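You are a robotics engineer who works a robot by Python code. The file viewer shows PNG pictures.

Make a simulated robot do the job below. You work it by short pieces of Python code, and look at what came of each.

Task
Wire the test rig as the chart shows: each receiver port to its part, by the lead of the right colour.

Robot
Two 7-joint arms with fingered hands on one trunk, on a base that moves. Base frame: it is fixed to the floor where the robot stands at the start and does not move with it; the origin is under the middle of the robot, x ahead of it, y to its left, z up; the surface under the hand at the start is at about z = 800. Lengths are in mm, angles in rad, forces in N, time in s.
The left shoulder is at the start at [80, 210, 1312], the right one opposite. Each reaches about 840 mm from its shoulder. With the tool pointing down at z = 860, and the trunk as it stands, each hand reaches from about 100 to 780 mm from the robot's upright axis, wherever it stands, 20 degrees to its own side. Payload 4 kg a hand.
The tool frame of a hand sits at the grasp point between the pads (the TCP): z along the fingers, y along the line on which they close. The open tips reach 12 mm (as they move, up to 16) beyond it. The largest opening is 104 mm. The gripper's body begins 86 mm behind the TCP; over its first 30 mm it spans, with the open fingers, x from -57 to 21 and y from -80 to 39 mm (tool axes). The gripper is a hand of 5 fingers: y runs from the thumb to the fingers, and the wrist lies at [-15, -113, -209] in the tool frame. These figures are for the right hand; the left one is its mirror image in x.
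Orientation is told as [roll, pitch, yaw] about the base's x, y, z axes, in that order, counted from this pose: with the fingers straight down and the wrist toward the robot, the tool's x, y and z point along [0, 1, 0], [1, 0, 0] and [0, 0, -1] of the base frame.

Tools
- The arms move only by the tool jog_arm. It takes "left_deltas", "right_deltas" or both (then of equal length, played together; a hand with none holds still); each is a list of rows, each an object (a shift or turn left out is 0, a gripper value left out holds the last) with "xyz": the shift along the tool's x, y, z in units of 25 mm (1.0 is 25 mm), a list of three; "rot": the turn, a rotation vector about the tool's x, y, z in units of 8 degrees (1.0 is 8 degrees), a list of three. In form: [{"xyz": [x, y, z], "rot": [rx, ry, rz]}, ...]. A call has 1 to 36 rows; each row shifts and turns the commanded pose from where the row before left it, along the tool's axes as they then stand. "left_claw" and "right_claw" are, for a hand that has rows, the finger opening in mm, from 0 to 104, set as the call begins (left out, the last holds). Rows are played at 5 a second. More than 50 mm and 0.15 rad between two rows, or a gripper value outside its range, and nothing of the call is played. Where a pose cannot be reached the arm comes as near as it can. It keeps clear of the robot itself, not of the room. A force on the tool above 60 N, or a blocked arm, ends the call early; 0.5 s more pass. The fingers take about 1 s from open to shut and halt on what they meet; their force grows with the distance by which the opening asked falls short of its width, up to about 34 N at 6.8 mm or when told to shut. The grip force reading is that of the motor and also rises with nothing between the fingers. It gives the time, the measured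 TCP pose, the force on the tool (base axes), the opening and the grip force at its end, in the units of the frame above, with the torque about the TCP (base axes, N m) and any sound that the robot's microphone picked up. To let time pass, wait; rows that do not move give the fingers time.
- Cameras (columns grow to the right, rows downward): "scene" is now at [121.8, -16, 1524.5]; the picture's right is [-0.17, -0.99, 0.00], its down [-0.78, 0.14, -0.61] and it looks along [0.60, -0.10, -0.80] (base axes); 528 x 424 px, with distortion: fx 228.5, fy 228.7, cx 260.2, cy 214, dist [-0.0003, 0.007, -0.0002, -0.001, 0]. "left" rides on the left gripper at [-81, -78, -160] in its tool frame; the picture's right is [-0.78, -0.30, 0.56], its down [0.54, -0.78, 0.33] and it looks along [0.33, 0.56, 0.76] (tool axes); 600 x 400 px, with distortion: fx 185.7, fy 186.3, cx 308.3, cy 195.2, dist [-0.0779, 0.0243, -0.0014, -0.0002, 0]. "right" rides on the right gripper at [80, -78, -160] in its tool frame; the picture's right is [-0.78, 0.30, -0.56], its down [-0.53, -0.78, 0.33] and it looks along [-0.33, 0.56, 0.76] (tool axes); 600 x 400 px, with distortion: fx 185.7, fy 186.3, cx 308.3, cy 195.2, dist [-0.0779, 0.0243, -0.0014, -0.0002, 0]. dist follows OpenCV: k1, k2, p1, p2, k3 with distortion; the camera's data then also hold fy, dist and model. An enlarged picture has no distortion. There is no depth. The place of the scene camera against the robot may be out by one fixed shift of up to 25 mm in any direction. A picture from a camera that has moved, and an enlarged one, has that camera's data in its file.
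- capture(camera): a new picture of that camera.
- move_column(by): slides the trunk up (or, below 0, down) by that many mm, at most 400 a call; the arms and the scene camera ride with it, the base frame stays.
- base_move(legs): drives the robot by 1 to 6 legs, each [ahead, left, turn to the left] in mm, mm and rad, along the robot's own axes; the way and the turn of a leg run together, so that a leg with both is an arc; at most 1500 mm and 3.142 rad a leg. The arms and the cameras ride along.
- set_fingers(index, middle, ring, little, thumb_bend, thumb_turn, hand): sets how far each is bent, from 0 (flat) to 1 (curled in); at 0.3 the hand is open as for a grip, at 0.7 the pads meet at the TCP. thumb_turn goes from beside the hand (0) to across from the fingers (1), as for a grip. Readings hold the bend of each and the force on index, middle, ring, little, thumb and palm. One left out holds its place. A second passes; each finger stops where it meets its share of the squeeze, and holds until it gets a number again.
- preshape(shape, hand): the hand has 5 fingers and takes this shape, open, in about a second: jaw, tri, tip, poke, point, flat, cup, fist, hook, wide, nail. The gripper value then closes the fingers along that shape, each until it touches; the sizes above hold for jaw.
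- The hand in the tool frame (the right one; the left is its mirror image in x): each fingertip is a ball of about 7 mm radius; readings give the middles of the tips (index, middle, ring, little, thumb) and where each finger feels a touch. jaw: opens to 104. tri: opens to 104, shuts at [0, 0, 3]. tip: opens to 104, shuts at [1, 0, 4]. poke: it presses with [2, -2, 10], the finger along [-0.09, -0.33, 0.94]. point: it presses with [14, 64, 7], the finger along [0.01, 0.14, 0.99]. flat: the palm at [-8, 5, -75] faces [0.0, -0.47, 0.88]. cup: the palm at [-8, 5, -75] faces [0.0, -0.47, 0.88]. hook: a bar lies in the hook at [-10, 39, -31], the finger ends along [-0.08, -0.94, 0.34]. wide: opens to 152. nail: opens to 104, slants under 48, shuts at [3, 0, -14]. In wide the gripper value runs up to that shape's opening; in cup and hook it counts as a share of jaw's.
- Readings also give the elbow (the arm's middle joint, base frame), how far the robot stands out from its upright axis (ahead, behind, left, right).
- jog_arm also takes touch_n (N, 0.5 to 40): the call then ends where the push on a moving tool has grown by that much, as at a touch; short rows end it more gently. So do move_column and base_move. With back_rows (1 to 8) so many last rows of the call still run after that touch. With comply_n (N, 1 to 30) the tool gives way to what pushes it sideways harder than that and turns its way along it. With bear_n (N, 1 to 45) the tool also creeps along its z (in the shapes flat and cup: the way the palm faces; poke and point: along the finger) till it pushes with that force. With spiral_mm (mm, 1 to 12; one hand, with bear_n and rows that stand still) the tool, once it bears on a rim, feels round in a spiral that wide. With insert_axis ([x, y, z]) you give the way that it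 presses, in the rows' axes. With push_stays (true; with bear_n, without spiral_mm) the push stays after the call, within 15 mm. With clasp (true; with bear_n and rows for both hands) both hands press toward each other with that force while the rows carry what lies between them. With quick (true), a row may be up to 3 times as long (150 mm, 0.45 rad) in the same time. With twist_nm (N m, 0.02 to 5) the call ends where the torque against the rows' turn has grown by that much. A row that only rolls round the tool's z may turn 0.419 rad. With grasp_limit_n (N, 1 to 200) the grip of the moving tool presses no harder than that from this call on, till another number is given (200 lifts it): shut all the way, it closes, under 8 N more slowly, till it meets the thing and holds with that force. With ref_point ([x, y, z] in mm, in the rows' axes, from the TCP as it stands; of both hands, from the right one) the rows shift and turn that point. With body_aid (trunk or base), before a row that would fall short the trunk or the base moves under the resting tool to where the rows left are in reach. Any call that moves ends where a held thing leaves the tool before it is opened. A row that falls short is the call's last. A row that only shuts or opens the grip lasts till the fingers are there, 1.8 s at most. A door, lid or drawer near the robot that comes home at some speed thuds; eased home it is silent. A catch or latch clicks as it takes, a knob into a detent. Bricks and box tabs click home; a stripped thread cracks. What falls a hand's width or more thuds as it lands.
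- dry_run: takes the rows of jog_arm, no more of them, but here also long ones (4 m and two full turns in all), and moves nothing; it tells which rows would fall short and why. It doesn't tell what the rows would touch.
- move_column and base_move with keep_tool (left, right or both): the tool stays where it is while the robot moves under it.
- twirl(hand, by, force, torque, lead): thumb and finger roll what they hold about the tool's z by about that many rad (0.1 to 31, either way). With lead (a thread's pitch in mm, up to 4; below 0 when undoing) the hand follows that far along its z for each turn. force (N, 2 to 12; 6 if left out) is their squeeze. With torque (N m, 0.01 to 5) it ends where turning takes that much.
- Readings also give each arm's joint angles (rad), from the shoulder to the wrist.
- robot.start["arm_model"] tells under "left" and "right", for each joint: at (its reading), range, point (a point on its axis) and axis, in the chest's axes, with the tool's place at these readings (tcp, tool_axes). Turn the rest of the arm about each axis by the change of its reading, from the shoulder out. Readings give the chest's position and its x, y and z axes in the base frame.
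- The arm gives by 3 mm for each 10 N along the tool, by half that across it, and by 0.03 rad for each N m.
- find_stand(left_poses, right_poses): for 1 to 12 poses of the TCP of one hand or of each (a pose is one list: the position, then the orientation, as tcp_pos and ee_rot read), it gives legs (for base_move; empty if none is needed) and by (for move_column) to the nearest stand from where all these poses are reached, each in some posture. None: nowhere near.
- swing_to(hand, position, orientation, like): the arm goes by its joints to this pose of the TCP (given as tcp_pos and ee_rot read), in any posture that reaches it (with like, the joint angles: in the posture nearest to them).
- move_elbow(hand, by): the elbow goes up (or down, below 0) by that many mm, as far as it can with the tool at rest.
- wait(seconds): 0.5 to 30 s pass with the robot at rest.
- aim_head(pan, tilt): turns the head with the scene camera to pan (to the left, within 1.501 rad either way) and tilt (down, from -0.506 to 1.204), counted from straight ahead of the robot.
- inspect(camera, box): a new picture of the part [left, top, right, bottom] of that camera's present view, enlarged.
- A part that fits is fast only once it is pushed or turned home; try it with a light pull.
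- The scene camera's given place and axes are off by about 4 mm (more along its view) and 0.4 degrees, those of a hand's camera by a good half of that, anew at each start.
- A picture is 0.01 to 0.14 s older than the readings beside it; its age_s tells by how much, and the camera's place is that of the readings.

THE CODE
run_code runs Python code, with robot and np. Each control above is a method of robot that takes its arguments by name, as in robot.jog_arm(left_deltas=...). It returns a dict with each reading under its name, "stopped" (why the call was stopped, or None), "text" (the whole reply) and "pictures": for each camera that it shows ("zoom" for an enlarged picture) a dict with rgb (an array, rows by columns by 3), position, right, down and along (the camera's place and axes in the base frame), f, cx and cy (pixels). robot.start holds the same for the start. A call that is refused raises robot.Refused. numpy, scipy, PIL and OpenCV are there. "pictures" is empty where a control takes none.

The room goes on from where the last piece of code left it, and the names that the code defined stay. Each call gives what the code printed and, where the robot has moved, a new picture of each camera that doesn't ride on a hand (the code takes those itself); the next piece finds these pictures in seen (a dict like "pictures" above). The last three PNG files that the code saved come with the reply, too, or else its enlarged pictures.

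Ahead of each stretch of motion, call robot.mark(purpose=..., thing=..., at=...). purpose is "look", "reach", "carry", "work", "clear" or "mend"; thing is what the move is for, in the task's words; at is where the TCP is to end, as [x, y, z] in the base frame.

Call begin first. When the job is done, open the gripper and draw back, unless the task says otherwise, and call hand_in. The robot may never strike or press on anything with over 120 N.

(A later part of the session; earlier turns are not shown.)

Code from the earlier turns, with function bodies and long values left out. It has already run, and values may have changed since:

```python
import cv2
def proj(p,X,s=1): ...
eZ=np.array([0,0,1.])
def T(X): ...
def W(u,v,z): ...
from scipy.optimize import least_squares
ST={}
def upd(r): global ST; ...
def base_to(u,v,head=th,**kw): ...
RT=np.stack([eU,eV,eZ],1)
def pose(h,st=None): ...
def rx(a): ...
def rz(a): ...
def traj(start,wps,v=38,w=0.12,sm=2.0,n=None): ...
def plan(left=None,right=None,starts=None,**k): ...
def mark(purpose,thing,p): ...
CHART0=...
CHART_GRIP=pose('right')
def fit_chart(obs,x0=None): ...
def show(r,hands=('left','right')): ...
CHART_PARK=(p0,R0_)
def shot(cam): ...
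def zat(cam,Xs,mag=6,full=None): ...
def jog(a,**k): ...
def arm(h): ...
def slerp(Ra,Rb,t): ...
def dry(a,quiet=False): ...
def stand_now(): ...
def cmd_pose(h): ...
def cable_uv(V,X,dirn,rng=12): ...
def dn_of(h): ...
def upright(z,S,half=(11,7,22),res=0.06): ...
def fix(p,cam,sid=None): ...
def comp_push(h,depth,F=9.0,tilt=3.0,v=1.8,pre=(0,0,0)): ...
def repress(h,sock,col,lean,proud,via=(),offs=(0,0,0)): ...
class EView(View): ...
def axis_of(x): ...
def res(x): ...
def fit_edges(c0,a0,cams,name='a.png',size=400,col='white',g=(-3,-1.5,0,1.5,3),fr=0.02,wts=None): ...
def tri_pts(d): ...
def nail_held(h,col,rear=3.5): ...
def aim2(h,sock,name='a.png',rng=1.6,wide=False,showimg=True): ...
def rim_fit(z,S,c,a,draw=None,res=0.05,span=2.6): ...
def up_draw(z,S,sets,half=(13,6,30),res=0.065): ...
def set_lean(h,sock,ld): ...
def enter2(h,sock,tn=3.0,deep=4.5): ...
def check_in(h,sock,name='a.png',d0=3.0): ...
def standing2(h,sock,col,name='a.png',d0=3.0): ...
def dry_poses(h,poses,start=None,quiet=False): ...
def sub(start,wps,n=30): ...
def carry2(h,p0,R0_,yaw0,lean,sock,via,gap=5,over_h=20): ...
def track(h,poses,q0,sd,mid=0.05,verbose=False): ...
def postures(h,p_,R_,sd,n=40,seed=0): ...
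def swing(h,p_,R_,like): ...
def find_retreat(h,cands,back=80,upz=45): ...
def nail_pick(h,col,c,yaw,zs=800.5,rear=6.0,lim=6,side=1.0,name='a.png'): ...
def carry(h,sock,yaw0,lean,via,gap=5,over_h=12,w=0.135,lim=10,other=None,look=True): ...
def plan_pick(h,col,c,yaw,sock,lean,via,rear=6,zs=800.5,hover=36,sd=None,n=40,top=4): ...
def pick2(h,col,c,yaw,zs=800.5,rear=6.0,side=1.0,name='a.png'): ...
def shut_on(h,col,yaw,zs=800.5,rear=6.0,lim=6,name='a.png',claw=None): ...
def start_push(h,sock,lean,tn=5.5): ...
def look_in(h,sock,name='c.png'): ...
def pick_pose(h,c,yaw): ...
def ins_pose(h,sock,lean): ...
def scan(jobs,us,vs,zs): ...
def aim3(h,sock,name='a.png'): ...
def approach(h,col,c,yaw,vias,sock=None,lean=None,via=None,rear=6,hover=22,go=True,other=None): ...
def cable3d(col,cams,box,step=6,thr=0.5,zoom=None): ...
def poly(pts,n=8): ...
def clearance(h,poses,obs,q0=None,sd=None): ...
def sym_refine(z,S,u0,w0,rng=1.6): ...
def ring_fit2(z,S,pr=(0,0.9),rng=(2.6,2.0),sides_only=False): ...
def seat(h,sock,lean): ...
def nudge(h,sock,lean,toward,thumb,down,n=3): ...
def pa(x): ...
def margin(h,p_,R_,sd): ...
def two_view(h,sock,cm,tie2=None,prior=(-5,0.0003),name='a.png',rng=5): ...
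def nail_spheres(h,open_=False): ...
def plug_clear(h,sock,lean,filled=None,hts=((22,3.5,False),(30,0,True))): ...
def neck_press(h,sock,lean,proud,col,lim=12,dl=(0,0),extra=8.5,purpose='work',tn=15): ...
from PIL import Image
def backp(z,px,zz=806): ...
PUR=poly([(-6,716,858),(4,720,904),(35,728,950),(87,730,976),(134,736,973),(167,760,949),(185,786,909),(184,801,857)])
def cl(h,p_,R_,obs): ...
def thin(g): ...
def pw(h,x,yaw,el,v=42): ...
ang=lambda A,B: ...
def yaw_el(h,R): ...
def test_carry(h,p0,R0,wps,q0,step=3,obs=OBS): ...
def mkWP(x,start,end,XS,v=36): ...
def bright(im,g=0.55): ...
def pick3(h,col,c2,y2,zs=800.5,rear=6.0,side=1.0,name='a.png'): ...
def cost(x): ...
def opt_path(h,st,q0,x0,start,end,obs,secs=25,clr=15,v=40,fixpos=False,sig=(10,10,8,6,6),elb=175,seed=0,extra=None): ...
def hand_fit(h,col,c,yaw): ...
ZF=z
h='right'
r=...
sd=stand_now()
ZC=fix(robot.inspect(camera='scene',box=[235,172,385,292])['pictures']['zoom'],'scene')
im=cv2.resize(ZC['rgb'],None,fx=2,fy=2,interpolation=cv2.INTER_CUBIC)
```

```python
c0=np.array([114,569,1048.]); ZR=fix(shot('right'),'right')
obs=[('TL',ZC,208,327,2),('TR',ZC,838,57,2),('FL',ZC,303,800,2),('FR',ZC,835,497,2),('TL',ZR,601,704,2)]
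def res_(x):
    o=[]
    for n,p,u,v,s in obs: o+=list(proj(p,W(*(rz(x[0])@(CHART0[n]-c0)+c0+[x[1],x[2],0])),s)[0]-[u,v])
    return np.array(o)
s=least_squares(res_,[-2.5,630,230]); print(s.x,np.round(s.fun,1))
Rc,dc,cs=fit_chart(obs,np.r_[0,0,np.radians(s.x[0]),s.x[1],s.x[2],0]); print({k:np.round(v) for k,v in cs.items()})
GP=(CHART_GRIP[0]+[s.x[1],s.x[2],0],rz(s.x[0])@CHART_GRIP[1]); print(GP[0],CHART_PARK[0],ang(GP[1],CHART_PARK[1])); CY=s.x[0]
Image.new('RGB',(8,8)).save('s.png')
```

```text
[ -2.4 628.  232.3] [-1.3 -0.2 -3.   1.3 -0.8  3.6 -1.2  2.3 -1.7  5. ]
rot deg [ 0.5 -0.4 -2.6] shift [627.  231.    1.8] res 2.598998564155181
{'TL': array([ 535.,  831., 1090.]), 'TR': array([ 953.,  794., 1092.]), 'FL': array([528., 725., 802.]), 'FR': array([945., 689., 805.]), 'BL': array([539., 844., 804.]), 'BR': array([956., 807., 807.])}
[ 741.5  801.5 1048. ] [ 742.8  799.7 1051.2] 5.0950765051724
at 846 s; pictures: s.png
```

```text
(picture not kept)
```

```python
h='right'; sd=stand_now(); q0=np.array(ST['right_joint angles'])
def chart_pts(cs):
    P=[]
    for s_ in np.linspace(0,1,22):
        top=(1-s_)*cs['TL']+s_*cs['TR']; bot=(1-s_)*cs['FL']+s_*cs['FR']+[0,18,0]
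        P+= [(1-t)*top+t*bot for t in np.linspace(0,1,12)]
    return np.array(P)
CP=chart_pts(cs); p_,R_=pose(h); zt=GP[1][:,2]
WA=[(np.array([500,735,1130.]),slerp(R_,GP[1],0.4),36),(np.array([660,770,1165.]),slerp(R_,GP[1],0.85),36),(GP[0]-100*zt,GP[1],22)]
ps=test_carry(h,p_,R_,WA+[(GP[0],GP[1],14)],q0,step=2,obs=CP); qg=track(h,ps,q0,sd,mid=0.01)[-1][0]
a=plan(right=WA,w=0.135); print(len(a['right_deltas']),dry(a,True))
WC=[(GP[0]+[0,0,65],GP[1],14),(np.array([690,700,1115.]),GP[1],28),(np.array([560,590,1110.]),GP[1],30),(np.array([330,562,1105.]),CHART_GRIP[1],30),(CHART_GRIP[0]+[20,-4,45],CHART_GRIP[1],22),(CHART_GRIP[0],CHART_GRIP[1],10)]
test_carry(h,*GP,WC,qg,step=3,obs=PUR)
print(dry_poses(h,sub(pose(h),WA,12)+[GP]+sub(GP,WC,22)))
Image.new('RGB',(8,8)).save('s.png')
```

```text
rows 27
0 [440.0, 771.0, 1062.0] [1.48, 0.2, -0.87, 1.62, 1.3, -1.48, -2.53] e 0.0 m 0.39 E [ 409.  364. 1106.] W [ 570.  608. 1178.] sh 384 (82, 5)
2 [459.0, 760.0, 1083.0] [1.45, 0.15, -0.77, 1.76, 1.18, -1.48, -2.23] e 0.0 m 0.42 E [ 394.  365. 1104.] W [ 563.  589. 1212.] sh 350 (80, 1)
4 [480.0, 747.0, 1107.0] [1.39, 0.17, -0.68, 1.9, 1.04, -1.49, -1.85] e 0.0 m 0.48 E [ 398.  369. 1105.] W [ 556.  576. 1254.] sh 316 (88, 1)
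6 [505.0, 738.0, 1129.0] [1.32, 0.27, -0.62, 1.97, 0.92, -1.53, -1.46] e 0.0 m 0.48 E [ 425.  379. 1109.] W [ 555.  576. 1296.] sh 298 (91, 0)
8 [549.0, 746.0, 1141.0] [1.24, 0.46, -0.58, 1.87, 0.84, -1.57, -1.12] e 0.0 m 0.44 E [ 476.  402. 1127.] W [ 579.  601. 1328.] sh 321 (78, 0)
10 [597.0, 756.0, 1151.0] [1.18, 0.66, -0.56, 1.7, 0.78, -1.62, -0.84] e 0.0 m 0.39 E [ 523.  430. 1156.] W [ 612.  635. 1356.] sh 363 (70, 0)
12 [645.0, 767.0, 1161.0] [1.13, 0.86, -0.55, 1.47, 0.74, -1.67, -0.62] e 0.0 m 0.34 E [ 561.  457. 1195.] W [ 652.  675. 1381.] sh 417 (68, 0)
14 [683.0, 787.0, 1159.0] [1.08, 1.01, -0.57, 1.19, 0.73, -1.63, -0.53] e 0.0 m 0.37 E [ 582.  482. 1230.] W [ 690.  715. 1386.] sh 472 (56, 0)
16 [717.0, 812.0, 1150.0] [1.0, 1.15, -0.58, 0.88, 0.73, -1.55, -0.52] e 0.0 m 0.46 E [ 592.  510. 1266.] W [ 725.  754. 1382.] sh 525 (45, 0)
18 [742.0, 828.0, 1137.0] [0.92, 1.28, -0.58, 0.56, 0.74, -1.45, -0.54] e 0.0 m 0.53 E [ 592.  537. 1300.] W [ 753.  781. 1371.] sh 564 (40, 0)
20 [743.0, 822.0, 1113.0] [0.94, 1.23, -0.6, 0.57, 0.74, -1.42, -0.54] e 0.0 m 0.54 E [ 591.  530. 1287.] W [ 754.  775. 1346.] sh 562 (17, 1)
22 [742.0, 814.0, 1087.0] [0.96, 1.17, -0.61, 0.6, 0.74, -1.38, -0.55] e 0.0 m 0.57 E [ 589.  520. 1271.] W [ 753.  767. 1320.] sh 559 (9, 1)
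24 [742.0, 806.0, 1061.0] [0.98, 1.12, -0.62, 0.62, 0.73, -1.35, -0.56] e 0.0 m 0.58 E [ 585.  512. 1258.] W [ 753.  759. 1295.] sh 558 (-1, 9)
26 [742.0, 802.0, 1048.0] [0.99, 1.09, -0.63, 0.62, 0.73, -1.32, -0.57] e 0.0 m 0.58 E [ 584.  508. 1251.] W [ 752.  755. 1282.] sh 558 (1, 13)
26 [742.0, 802.0, 1048.0] [0.99, 1.09, -0.63, 0.62, 0.73, -1.32, -0.57] e 0.0 m 0.58 E [ 584.  508. 1251.] W [ 752.  755. 1282.] sh 558 (1, 13)
21 True
rows 39
0 [742.0, 802.0, 1052.0] [0.99, 1.1, -0.63, 0.63, 0.73, -1.33, -0.57] e 0.0 m 0.59 E [ 584.  508. 1252.] W [ 752.  755. 1285.] sh 557 (524, 24)
3 [742.0, 802.0, 1089.0] [1.0, 1.14, -0.64, 0.68, 0.75, -1.42, -0.53] e 0.0 m 0.59 E [ 592.  508. 1264.] W [ 752.  755. 1323.] sh 550 (534, 24)
6 [726.0, 772.0, 1114.0] [1.11, 1.08, -0.66, 0.94, 0.75, -1.55, -0.46] e 0.0 m 0.46 E [ 596.  479. 1247.] W [ 737.  725. 1347.] sh 516 (539, 24)
9 [687.0, 700.0, 1115.0] [1.32, 0.89, -0.73, 1.36, 0.75, -1.71, -0.38] e 0.0 m 0.30 E [ 581.  418. 1202.] W [ 697.  654. 1348.] sh 439 (531, 24)
12 [622.0, 643.0, 1112.0] [1.49, 0.69, -0.82, 1.74, 0.72, -1.85, -0.3] e 0.0 m 0.16 E [ 543.  375. 1163.] W [ 633.  596. 1346.] sh 354 (484, 0)
15 [553.0, 592.0, 1110.0] [1.63, 0.46, -0.9, 2.07, 0.61, -1.99, -0.29] e 0.0 m 0.02 E [ 482.  352. 1128.] W [ 564.  545. 1344.] sh 270 (433, 3)
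18 [467.0, 579.0, 1108.0] [1.59, 0.21, -1.02, 2.31, 0.38, -2.01, -0.25] e 21.1 m 0.00 E [ 412.  357. 1107.] W [ 479.  532. 1342.] sh 204 (363, 3)
21 [380.0, 568.0, 1106.0] [1.34, -0.12, -1.08, 2.46, -0.04, -2.01, -0.25] e 18.4 m 0.00 E [ 320.  347. 1107.] W [ 392.  522. 1340.] sh 162 (300, 3)
24 [303.0, 562.0, 1103.0] [1.11, -0.35, -1.28, 2.46, -0.42, -1.96, -0.1] e 0.1 m 0.04 E [ 272.  309. 1123.] W [ 316.  516. 1337.] sh 162 (246, 3)
27 [239.0, 563.0, 1099.0] [1.07, -0.56, -1.5, 2.35, -0.7, -1.84, 0.0] e 0.0 m 0.17 E [ 231.  281. 1149.] W [ 252.  517. 1333.] sh 193 (206, 3)
30 [175.0, 565.0, 1096.0] [1.05, -0.74, -1.61, 2.2, -0.9, -1.71, 0.12] e 0.0 m 0.30 E [ 196.  257. 1181.] W [ 187.  519. 1329.] sh 237 (180, 3)
33 [129.0, 566.0, 1083.0] [1.05, -0.81, -1.65, 2.05, -0.97, -1.62, 0.23] e 0.0 m 0.34 E [ 184.  249. 1195.] W [ 142.  520. 1317.] sh 276 (164, 3)
36 [118.0, 568.0, 1057.0] [1.02, -0.78, -1.59, 1.98, -0.93, -1.54, 0.3] e 0.0 m 0.37 E [ 193.  246. 1190.] W [ 130.  522. 1291.] sh 296 (143, 3)
38 [114.0, 569.0, 1048.0] [1.01, -0.77, -1.57, 1.95, -0.92, -1.52, 0.32] e 0.0 m 0.38 E [ 196.  246. 1187.] W [ 126.  523. 1282.] sh 303 (136, 3)
 dry: every row is in reach
True
at 846 s; pictures: scene, s.png
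```

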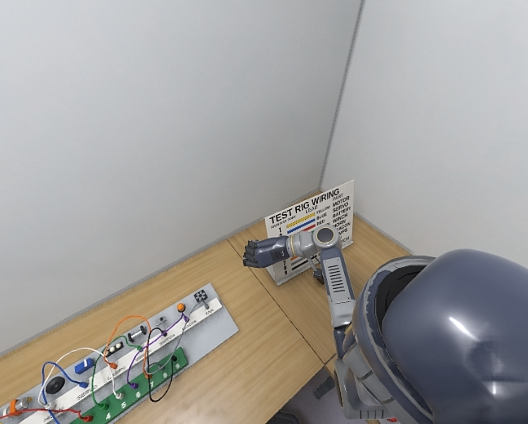

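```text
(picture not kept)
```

```python
h='right'; mark('reach','chart',GP[0]); r=robot.preshape(shape='jaw',hand='right'); show(r,[h])
p_,R_=pose(h); a=plan(right=WA,w=0.135)
if dry(a,True):
    r=jog(a,right_claw=64,grasp_limit_n=200); arm(h); print(pose(h)[0]-WA[-1][0])
z=fix(shot('right'),'right'); im=cv2.resize(z['rgb'],None,fx=2,fy=2,interpolation=cv2.INTER_CUBIC)
for t in np.linspace(0,1,15):
    q=proj(z,W(*((1-t)*cs['TL']+t*cs['TR'])),2)[0]
    if np.abs(q).max()<3000: cv2.drawMarker(im,(int(q[0]),int(q[1])),(255,0,0),0,8,1)
Image.fromarray(im).save('b.png')
z=fix(robot.inspect(camera='scene',box=[235,140,385,260])['pictures']['zoom'],'scene'); Image.fromarray(z['rgb']).save('a.png')
```

```text
t 846.6 stopped: None
  right T [ 437.4  772.7 1058.6] rot [-1.048, -0.025, 1.411] F [0.6 0.5 0. ] w 93.8 gf 0.0
t 851.4 stopped: None
  right T [ 743.9  829.6 1145.1] rot [-0.001, 0.305, -0.339] F [-0.4 -1.1 -0.8] w 62.8 gf 0.1
  right q [0.93, 1.3, -0.63, 0.56, 0.78, -1.46, -0.51] elbow [ 599.7  536.4 1303.9]
[ 0.1 -1.8  1.7]
at 851 s; pictures: scene, b.png, a.png
```

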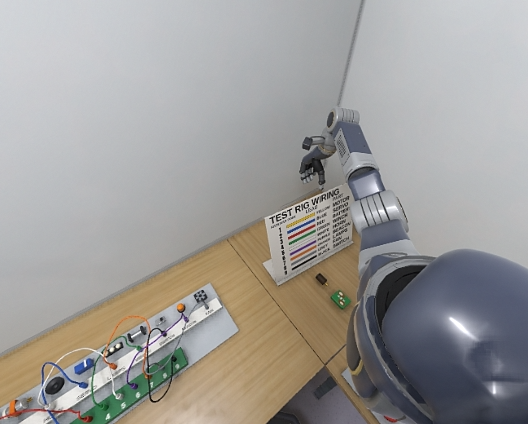

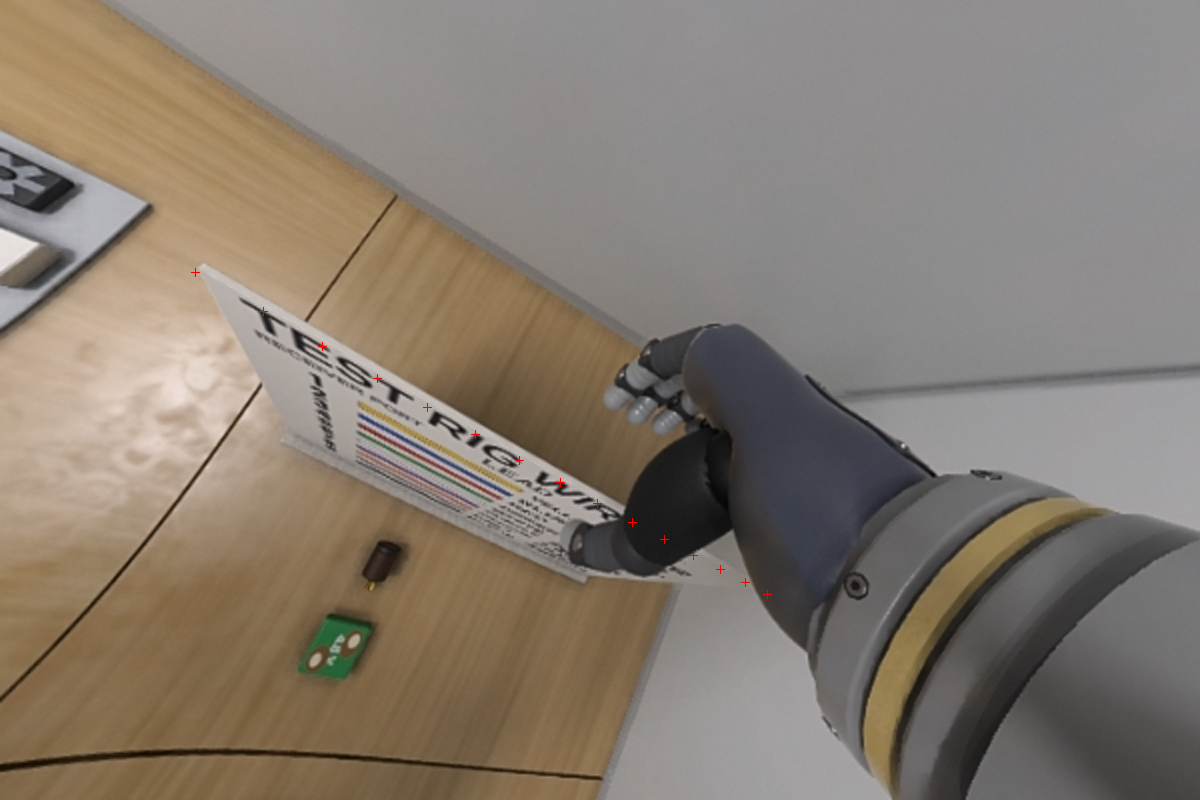

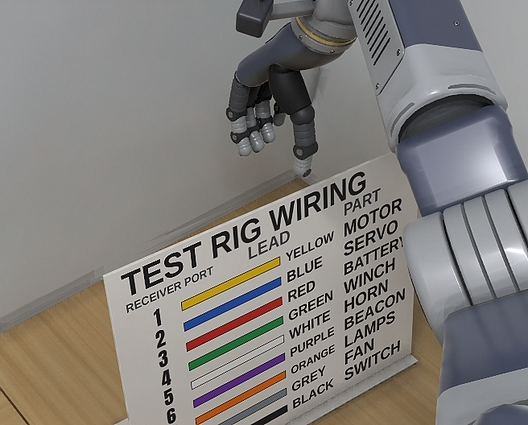

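```python
z=zat('right',[np.array([690,820,1089.5])],4)
us=np.arange(620,760,0.25); vs=np.arange(845,790,-0.1); U,V=np.meshgrid(us,vs); P=np.stack([U,V,np.full_like(U,1089.5)],-1).reshape(-1,3)@RT.T
q=proj(z,P).reshape(U.shape+(2,)).astype(np.float32); im=cv2.remap(z['rgb'],q[...,0],q[...,1],cv2.INTER_CUBIC).copy()
for v in range(795,845,5): cv2.line(im,(0,int((845-v)/0.1)),(12,int((845-v)/0.1)),(255,0,0),1); cv2.putText(im,str(v),(14,int((845-v)/0.1)+4),0,0.4,(255,0,0),1)
for u in range(640,760,20): cv2.putText(im,str(u),(int((u-620)/0.25)-10,12),0,0.4,(255,0,0),1)
Image.fromarray(im).save('a.png')
```

```text
at 851 s; pictures: a.png
```

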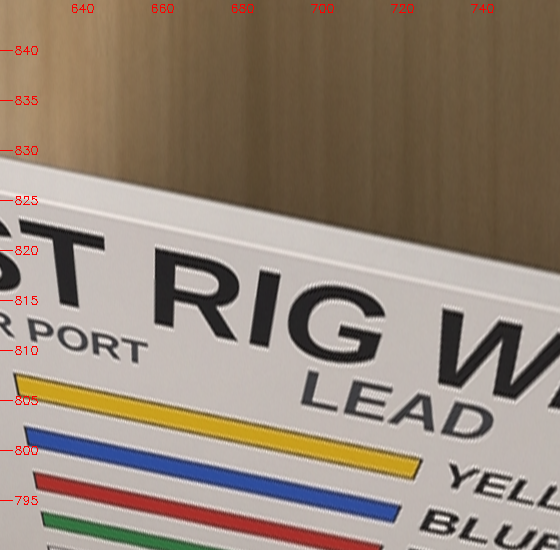

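```python
h='right'; G=GP[0]+[0,3,0]; zt=GP[1][:,2]
a=plan(right=[(G-60*zt,GP[1],16),(G,GP[1],14)],w=0.13); mark('reach','chart',G)
r=jog(a); print(r['right_finger forces'],pose(h)[0]-G)
if not r['stopped'] and max(r['right_finger forces'])<1:
    r=jog({'right_deltas':[{}]*5},right_claw=0,grasp_limit_n=200); print(r['right_finger forces'],r.get('right_touch'))
z=fix(robot.inspect(camera='scene',box=[235,160,385,290])['pictures']['zoom'],'scene'); Image.fromarray(z['rgb']).save('a.png')
Image.fromarray(shot('right')['rgb']).save('b.png')
```

```text
t 854.2 stopped: None
  right T [ 743.2  805.  1047.3] rot [-0.003, 0.307, -0.342] F [ 0.7 -0.5 -0.2] w 62.8 gf 0.0
[0.0, 0.0, 0.0, 0.0, 0.0, 0.0] [ 1.7  0.4 -0.7]
t 857.8 stopped: None
  right T [ 742.9  805.8 1045.4] rot [0.004, 0.304, -0.334] F [-0.1 -0.3  0.2] w 0.0 gf 34.3
[16.7, 8.5, 4.1, 1.6, 30.9, 0.0] [[5.9, -0.3, 4.0], [-11.9, -2.3, 4.1], [-28.5, -3.2, 0.2], [-42.7, -3.2, -12.4], [0.0, -6.0, 1.2]]
at 858 s; pictures: scene, a.png, b.png
```

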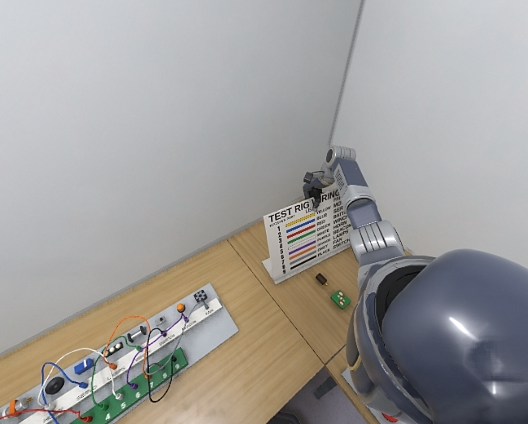

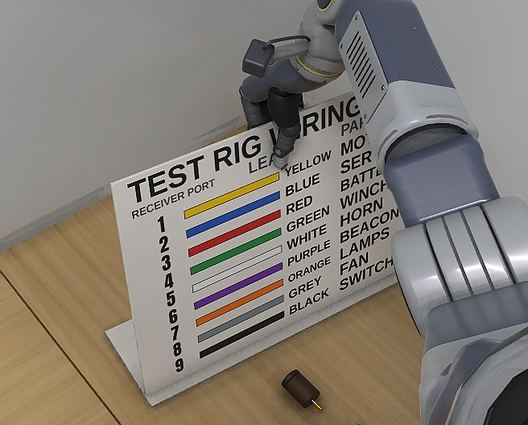

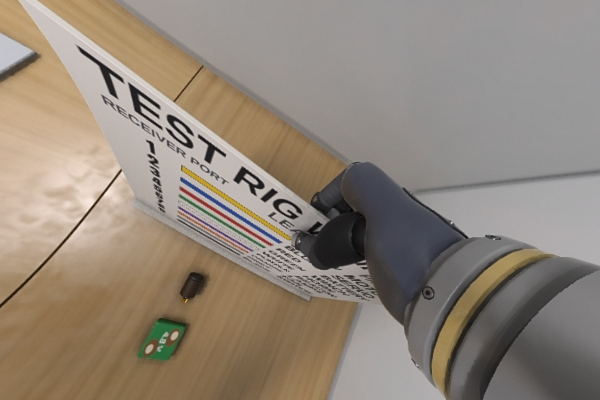

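```python
h='right'; st=cmd_pose(h); p_=pose(h)[0]
WC=[(p_+[0,0,10],st[1],5),(p_+[0,0,78],st[1],14),(np.array([722,765,1126.]),st[1],18)]
a=plan(right=WC,starts={h:st},w=0.12); print(len(a['right_deltas']))
if dry(a,True):
    mark('carry','chart back to its place',CHART_GRIP[0]); r=jog(a); print(r['right_finger forces'])
ZC=fix(robot.inspect(camera='scene',box=[225,150,385,290])['pictures']['zoom'],'scene'); Image.fromarray(cv2.resize(ZC['rgb'],None,fx=2,fy=2,interpolation=cv2.INTER_CUBIC)).save('a.png')
ZR=fix(shot('right'),'right'); Image.fromarray(cv2.resize(ZR['rgb'],None,fx=2,fy=2,interpolation=cv2.INTER_CUBIC)).save('b.png')
```

```text
12
t 860.5 stopped: None
  right T [ 720.8  766.2 1128.2] rot [-0.001, 0.301, -0.342] F [-0.3  0.  -2.5] w 0.0 gf 34.0
[20.3, 8.4, 2.6, 0.1, 30.5, 0.0]
at 861 s; pictures: scene, a.png, b.png
```

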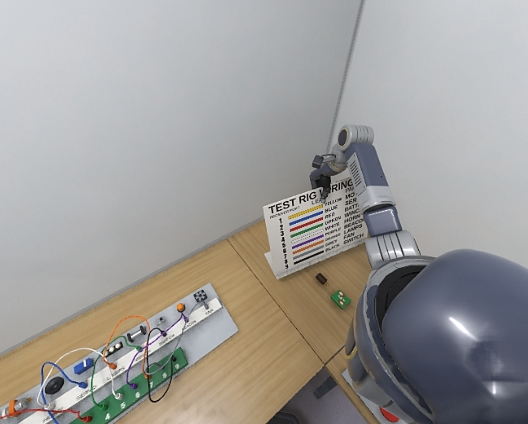

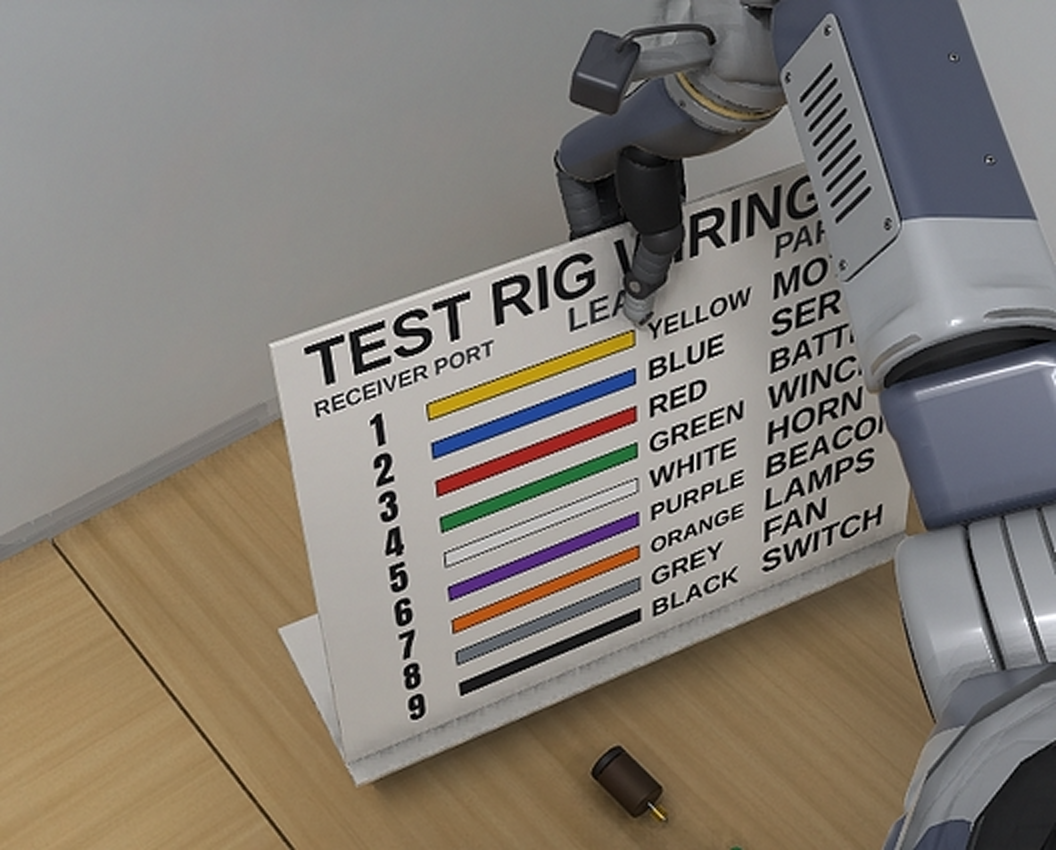

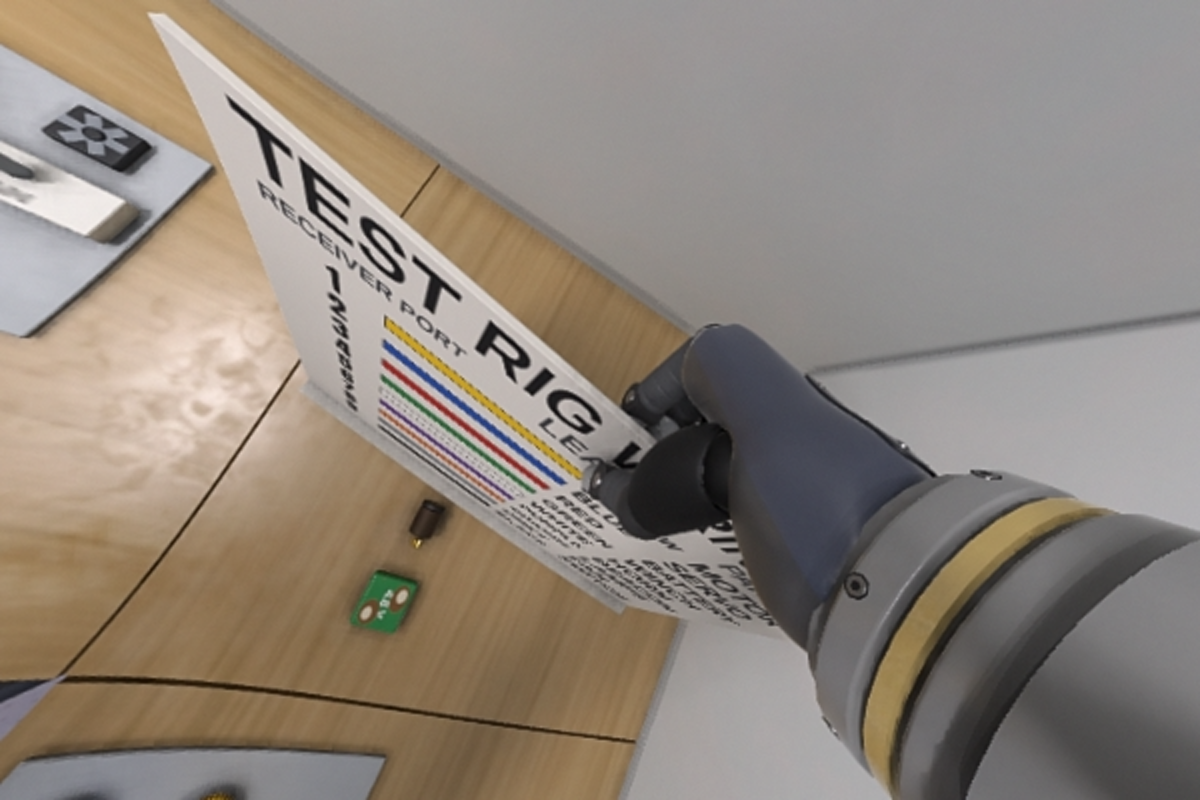

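```python
h='right'
obs=[('TL',ZC,270,344,2),('FL',ZC,357,786,2),('BL',ZC,278,630,2),('TL',ZR,150,13,2),('FL',ZR,302,391,2),('FR',ZR,620,614,2)]
Rc,dc,cs=fit_chart(obs,np.r_[0,0,-0.1,607,196,80]); print({k:np.round(v) for k,v in cs.items()})
p_,R_=pose(h)
# hand pose that puts the chart back at CHART0
PL=(Rc.T@(p_-(c0+dc))+c0,Rc.T@R_); print(PL[0],ang(PL[1],CHART_GRIP[1]))
sd0=stand_now(); sd=(-60,195,sd0[2],0); shift=np.array([sd[0]-sd0[0],sd[1]-sd0[1],0])
P1=np.array([690,700,1122.]); Rq=PL[1]
print(dry(plan(right=[(P1,Rq,20)],w=0.1),True))
q1=track(h,traj((p_,R_),[(P1,Rq,20)]),ST['right_joint angles'],sd0,mid=0.01)[-1][0]
WC=[(np.array([300,575,1112.]),Rq,32),(PL[0]+[15,0,40],Rq,24),(PL[0]+[0,0,8],Rq,10)]
ps=test_carry(h,P1+shift,Rq,WC,q1,step=3,obs=PUR)
Image.new('RGB',(8,8)).save('s.png')
```

```text
rot deg [ 2.  -3.8 -9.8] shift [605.7 194.3  85. ] res 4.2723351952493545
{'TL': array([ 517.,  819., 1162.]), 'TR': array([ 926.,  729., 1187.]), 'FL': array([515., 721., 871.]), 'FR': array([923., 632., 897.]), 'BL': array([541., 837., 877.]), 'BR': array([949., 749., 904.])}
[ 114.3  571.9 1043. ] 8.394662585112208
True
rows 19
0 [470.0, 597.0, 1122.0] [1.32, 0.98, -0.79, 1.27, 0.92, -1.75, -0.5] e 0.0 m 0.26 E [ 387.  318. 1221.] W [ 503.  561. 1355.] sh 457 (360, 3)
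3 [386.0, 586.0, 1117.0] [1.38, 0.86, -0.92, 1.59, 0.92, -1.79, -0.27] e 0.0 m 0.21 E [ 368.  299. 1194.] W [ 420.  551. 1350.] sh 389 (298, 3)
6 [297.0, 576.0, 1111.0] [1.4, 0.77, -1.09, 1.85, 0.89, -1.8, -0.02] e 0.0 m 0.20 E [ 353.  290. 1178.] W [ 331.  540. 1344.] sh 326 (237, 3)
9 [228.0, 574.0, 1100.0] [1.36, 0.75, -1.26, 1.98, 0.84, -1.76, 0.22] e 0.0 m 0.25 E [ 350.  297. 1176.] W [ 261.  538. 1333.] sh 293 (193, 3)
12 [159.0, 572.0, 1088.0] [1.23, 0.77, -1.41, 2.04, 0.77, -1.71, 0.48] e 0.0 m 0.30 E [ 351.  323. 1182.] W [ 193.  537. 1322.] sh 277 (165, 3)
15 [122.0, 572.0, 1068.0] [1.16, 0.79, -1.54, 2.03, 0.72, -1.63, 0.63] e 0.0 m 0.38 E [ 353.  340. 1188.] W [ 156.  536. 1302.] sh 279 (147, 3)
18 [114.0, 572.0, 1051.0] [1.16, 0.81, -1.62, 2.01, 0.71, -1.55, 0.68] e 0.0 m 0.46 E [ 358.  341. 1194.] W [ 148.  536. 1284.] sh 285 (134, 3)
18 [114.0, 572.0, 1051.0] [1.16, 0.81, -1.62, 2.01, 0.71, -1.55, 0.68] e 0.0 m 0.46 E [ 358.  341. 1194.] W [ 148.  536. 1284.] sh 285 (134, 3)
at 861 s; pictures: scene, s.png
```

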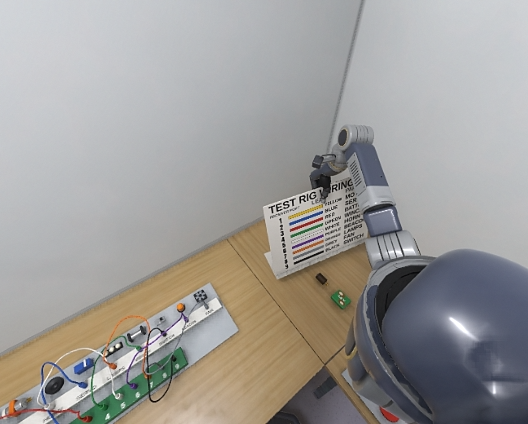

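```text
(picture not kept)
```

```python
h='right'; st=cmd_pose(h); a=plan(right=[(P1,Rq,16)],starts={h:st},w=0.05); print(len(a['right_deltas']))
mark('carry','chart back to its place',PL[0])
if dry(a,True):
    r=jog(a); print(r['right_finger forces'])
    if not r['stopped']:
        r=base_to(-60,195); print(r['right_finger forces'])
        if not r['stopped']:
            r=robot.aim_head(pan=-0.3,tilt=0.9); upd(r)
sd=stand_now(); print(sd); arm(h)
Image.new('RGB',(8,8)).save('s.png')
```

```text
7
t 862.3 stopped: None
  right T [ 689.4  698.9 1120.1] rot [0.072, 0.336, -0.149] F [ 0.3 -0.3 -2.8] w 0.0 gf 34.1
[20.7, 8.2, 2.6, 0.0, 30.5, 0.0]
leg [-96.6 215. ] -0.002308729295160794
t 864.7 stopped: None
  left T [-615.4  555.6 1131.7] rot [0.268, 0.012, -0.257] F [ 0.  -0.1  0.2] w 21.8 gf 0.0
  right T [ 476.   598.4 1120.1] rot [0.074, 0.336, -0.157] F [ 0.1  0.1 -2.6] w 0.0 gf 34.0
base [-61.6 197.7   0. ] -14.896902673401405
[20.2, 8.3, 2.7, 0.0, 30.4, 0.0]
(np.float64(-64.19388828048277), np.float64(199.90029524019167), np.float64(1402.2), np.float64(-0.09690267340140268))
  right q [1.27, 0.94, -0.67, 1.26, 0.83, -1.79, -0.55] elbow [ 377.8  331.  1214.4]
at 866 s; pictures: scene, s.png
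```

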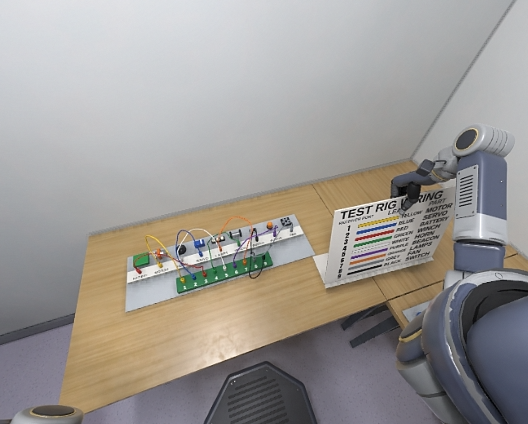

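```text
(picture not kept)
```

```python
h='right'; st=cmd_pose(h)
WC=[(np.array([300,568,1110.]),Rq,30),(PL[0]+[25,-5,42],Rq,22),(PL[0]+[0,-2,30],Rq,12)]
a=plan(right=WC,starts={h:st},w=0.1); print(len(a['right_deltas']))
if dry(a,True):
    r=jog(a); print(r['right_finger forces']); arm(h)
ZC=fix(zat('scene',[np.array([114,540,970.])],2.3),'scene') if False else zat('scene',[np.array([114,540,970.])],2.3)
im=cv2.resize(ZC['rgb'],None,fx=2,fy=2,interpolation=cv2.INTER_CUBIC)
for n,X in CHART0.items():
    q=proj(ZC,W(*(X+pose(h)[0]-PL[0])),2)[0]; print(n,q); cv2.drawMarker(im,(int(q[0]+.5),int(q[1]+.5)),(255,0,0),0,10,1)
Image.fromarray(im).save('a.png')
ZR=fix(shot('right'),'right'); Image.fromarray(cv2.resize(ZR['rgb'],None,fx=2,fy=2,interpolation=cv2.INTER_CUBIC)).save('b.png')
```

```text
18
t 870.5 stopped: None
  right T [ 113.   570.1 1071.3] rot [0.069, 0.335, -0.152] F [ 0.1 -0.4 -4. ] w 0.0 gf 34.2
[20.8, 8.6, 3.0, 0.0, 31.5, 0.0]
  right q [0.93, 0.33, -1.09, 2.07, 0.34, -1.87, 0.26] elbow [ 229.9  315.7 1112.7]
TL [145.6 351.8]
TR [867. 178.]
FL [250.7 681.7]
FR [812.6 513. ]
BL [224.7 505.5]
BR [741.7 365.1]
at 870 s; pictures: scene, a.png, b.png
```

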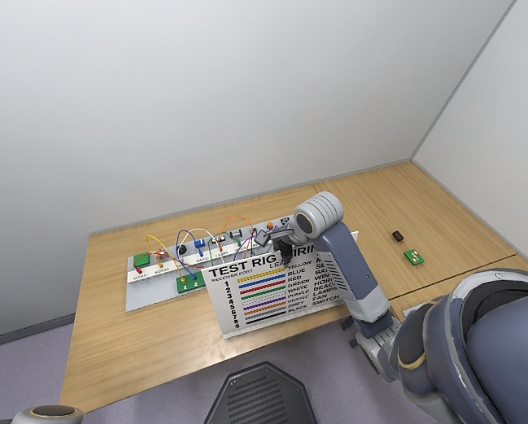

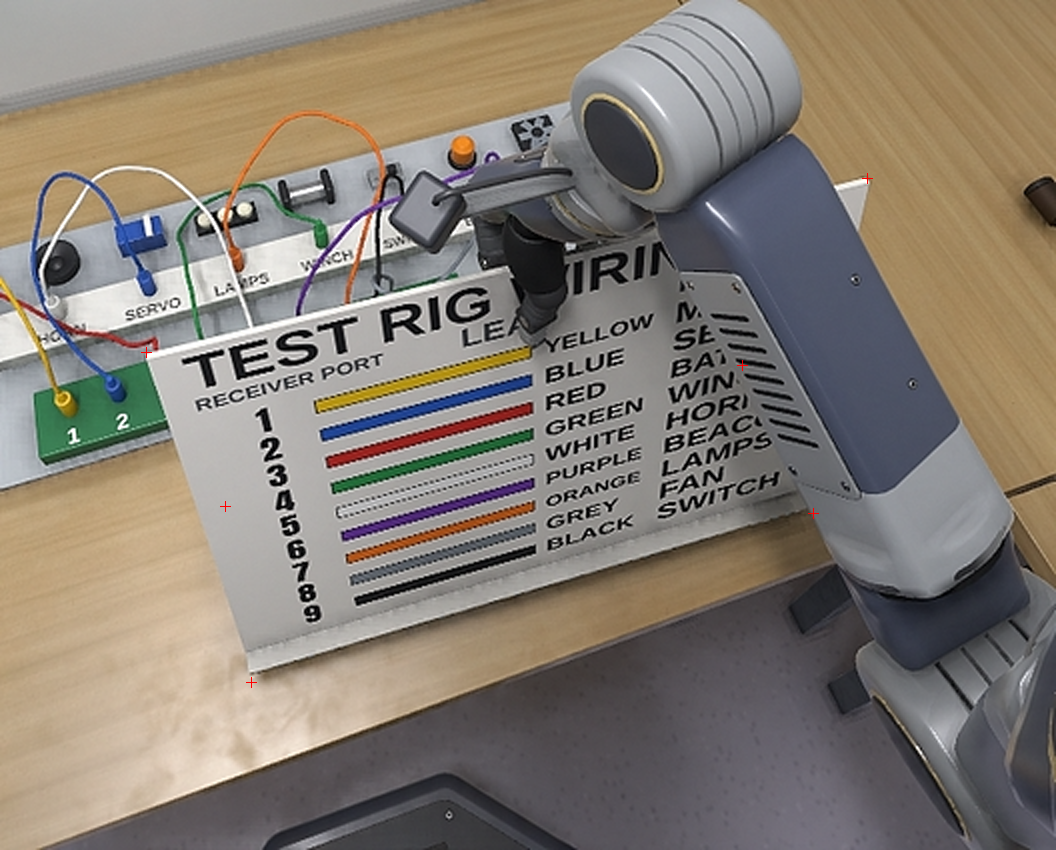

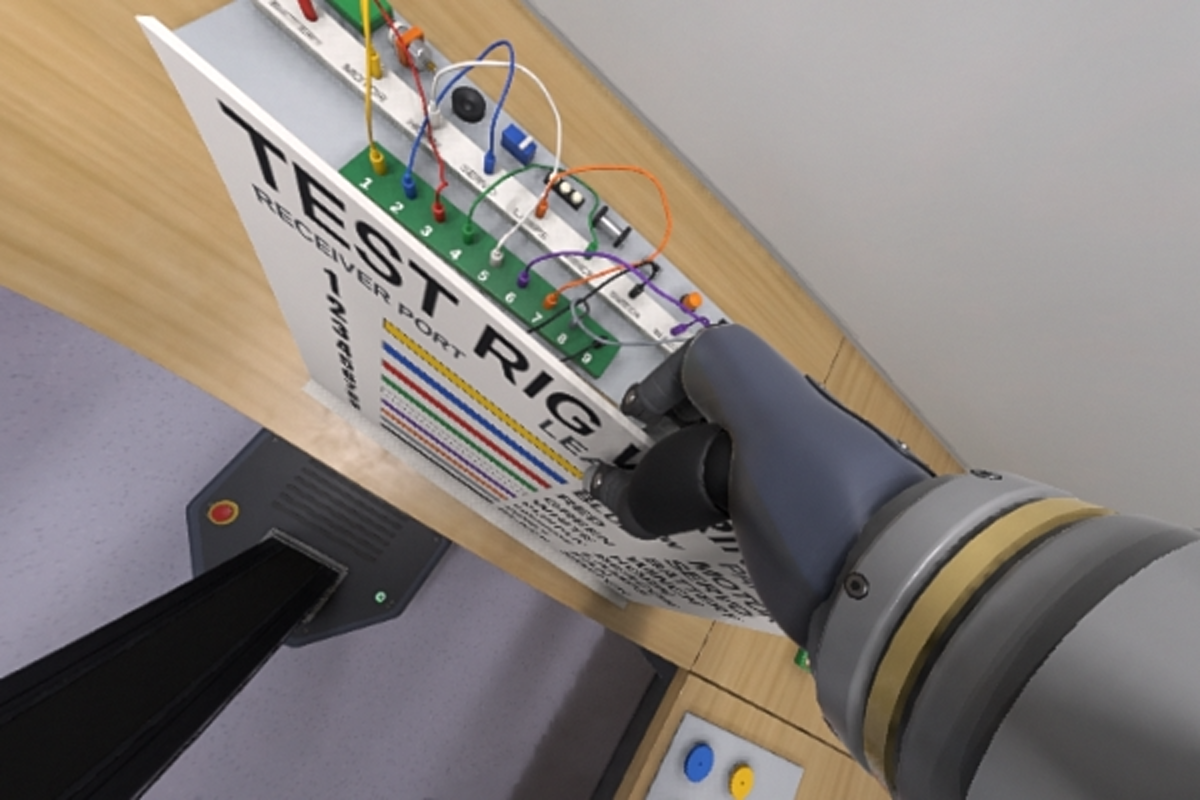

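```python
h='right'
obs=[('TL',ZC,147,354,2),('TR',ZC,869,181,2),('FL',ZC,250,675,2),('TL',ZR,137,17,2),('FL',ZR,303,391,2),('FR',ZR,620,607,2)]
Rc,dc,cs=fit_chart(obs,np.r_[0,0,0,0,0,28]); print({k:np.round(v) for k,v in cs.items()})
p_,R_=pose(h); PL=(Rc.T@(p_-(c0+dc))+c0,Rc.T@R_); print(PL[0],ang(PL[1],R_))
if ang(PL[1],R_)<4 and np.linalg.norm(PL[0]-[114,571,1044])<8:
    mark('carry','chart back to its place',PL[0]); a=plan(right=[(PL[0]+[0,0,8],PL[1],6),(PL[0]-[0,0,9],PL[1],2.5)],w=0.02,sm=1); print(len(a['right_deltas']))
    r=jog(a,touch_n=3.5); print(r['right_finger forces'],pose(h)[0]-PL[0])
ZC=zat('scene',[np.array([114,540,950.])],2.3); im=cv2.resize(ZC['rgb'],None,fx=2,fy=2,interpolation=cv2.INTER_CUBIC)
for n,X in CHART0.items():
    q=proj(ZC,W(*X),2)[0]; cv2.drawMarker(im,(int(q[0]+.5),int(q[1]+.5)),(255,0,0),0,10,1)
Image.fromarray(im).save('a.png')
```

```text
rot deg [1.7 0.5 0.3] shift [-0.4 -3.5 27.7] res 4.1339213762994405
{'TL': array([ -93.,  585., 1120.]), 'TR': array([ 326.,  569., 1115.]), 'FL': array([-99., 485., 829.]), 'FR': array([319., 470., 826.]), 'BL': array([-94., 604., 834.]), 'BR': array([324., 589., 830.])}
[ 113.5  573.4 1043.5] 1.8308988218535585
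12
t 872.8 stopped: stopped in row 9 (right hand): the force on the tool changed by as much as was asked; the commanded pose now lies on the row's line, as far along as the tool got
  right T [ 114.7  572.7 1046.1] rot [0.065, 0.363, -0.155] F [-0.2 -1.  -2. ] w 0.0 gf 33.7
[21.3, 8.7, 3.1, 0.1, 32.1, 0.0] [ 1.2 -0.7  2.6]
at 873 s; pictures: scene, a.png
```

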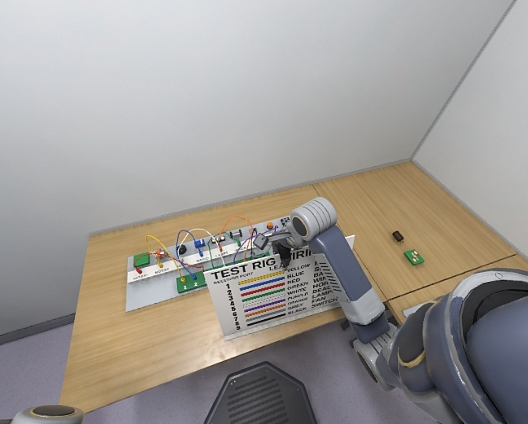

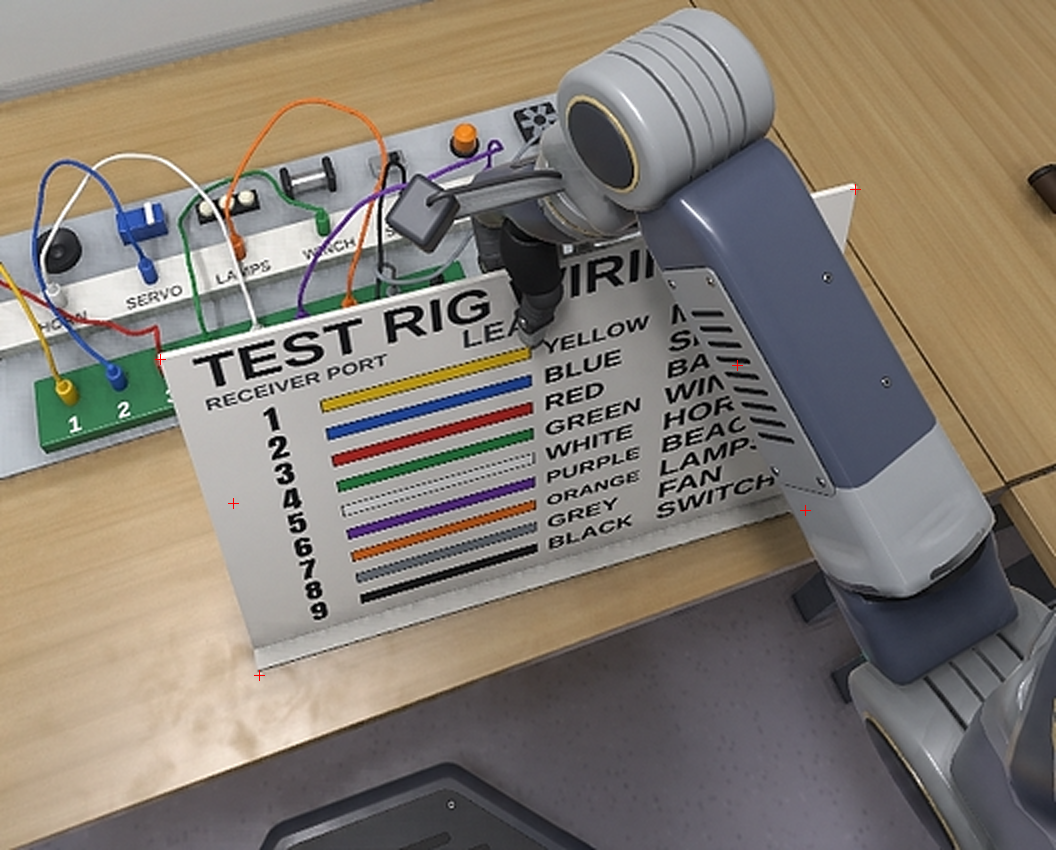

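```python
h='right'; dn=(pose(h)[1].T@-eZ)
r=jog({'right_deltas':[{'xyz':(dn*1.2/25).tolist()}]*2+[{}]*2}); print(r['right_finger forces'],r['right_torque'],[l for l in r['text'].split('\n') if 'mean' in l])
Image.new('RGB',(8,8)).save('s.png')
```

```text
t 873.6 stopped: None
  right T [ 114.7  572.8 1045.8] rot [0.065, 0.363, -0.155] F [ 0.9 -0.5  3.6] w 0.0 gf 34.2
[21.1, 8.2, 2.8, 0.0, 33.4, 0.0] [-0.03, -0.04, 0.01] ['left_mean force: [-0.49, 0.21, 0.03]', 'right_mean force: [-0.23, -0.3, 3.75]']
at 874 s; pictures: scene, s.png
```

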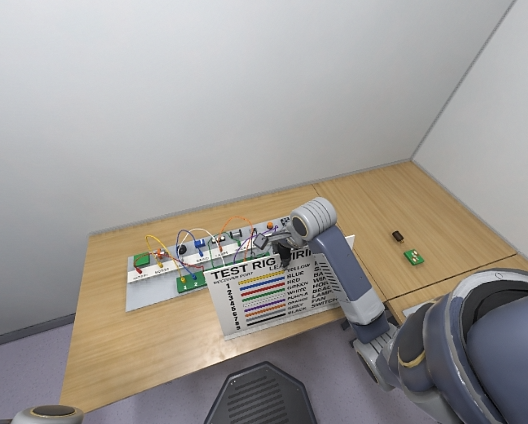

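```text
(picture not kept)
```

```python
h='right'; st=cmd_pose(h); p_,R_=pose(h); up=-CHART_GRIP[1][:,2]; R2=rx(18)@R_
for Rend,pe in ((R2,(400,600,1200)),(rx(10)@R_,(400,620,1185))):
    a=plan(right=[(p_+35*up,R_,10),(p_+82*up,rx(3)@R_,16),(np.array([200,605,1165.]),slerp(R_,Rend,0.5),24),(np.array(pe,float),Rend,30)],starts={h:st},w=0.1)
    a['right_deltas']=[{}]*4+a['right_deltas']; print(len(a['right_deltas']))
    if dry(a,True):
        mark('clear','chart',np.array(pe,float)); r=jog(a,right_claw=70); print(r['right_finger forces']); arm(h); break
ZC=zat('scene',[np.array([40,600,920.])],1.8); im=cv2.resize(ZC['rgb'],None,fx=2,fy=2,interpolation=cv2.INTER_CUBIC)
for n,X in CHART0.items():
    if n[0]!='B':
        q=proj(ZC,W(*X),2)[0]; cv2.drawMarker(im,(int(q[0]+.5),int(q[1]+.5)),(255,0,0),0,10,1)
Image.fromarray(im).save('a.png')
ZR=fix(shot('right'),'right'); Image.fromarray(cv2.resize(ZR['rgb'],None,fx=2,fy=2,interpolation=cv2.INTER_CUBIC)).save('b.png')
```

```text
24
t 881.6 stopped: None
  right T [ 399.9  601.5 1197.5] rot [0.035, 0.052, -0.163] F [-0.2 -0.4  0.6] w 69.2 gf 0.1
[0.0, 0.0, 0.0, 0.0, 0.1, 0.0]
  right q [1.48, 0.93, -0.82, 1.73, 1.1, -1.7, -0.27] elbow [ 381.2  281.9 1210.8]
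at 882 s; pictures: scene, a.png, b.png
```

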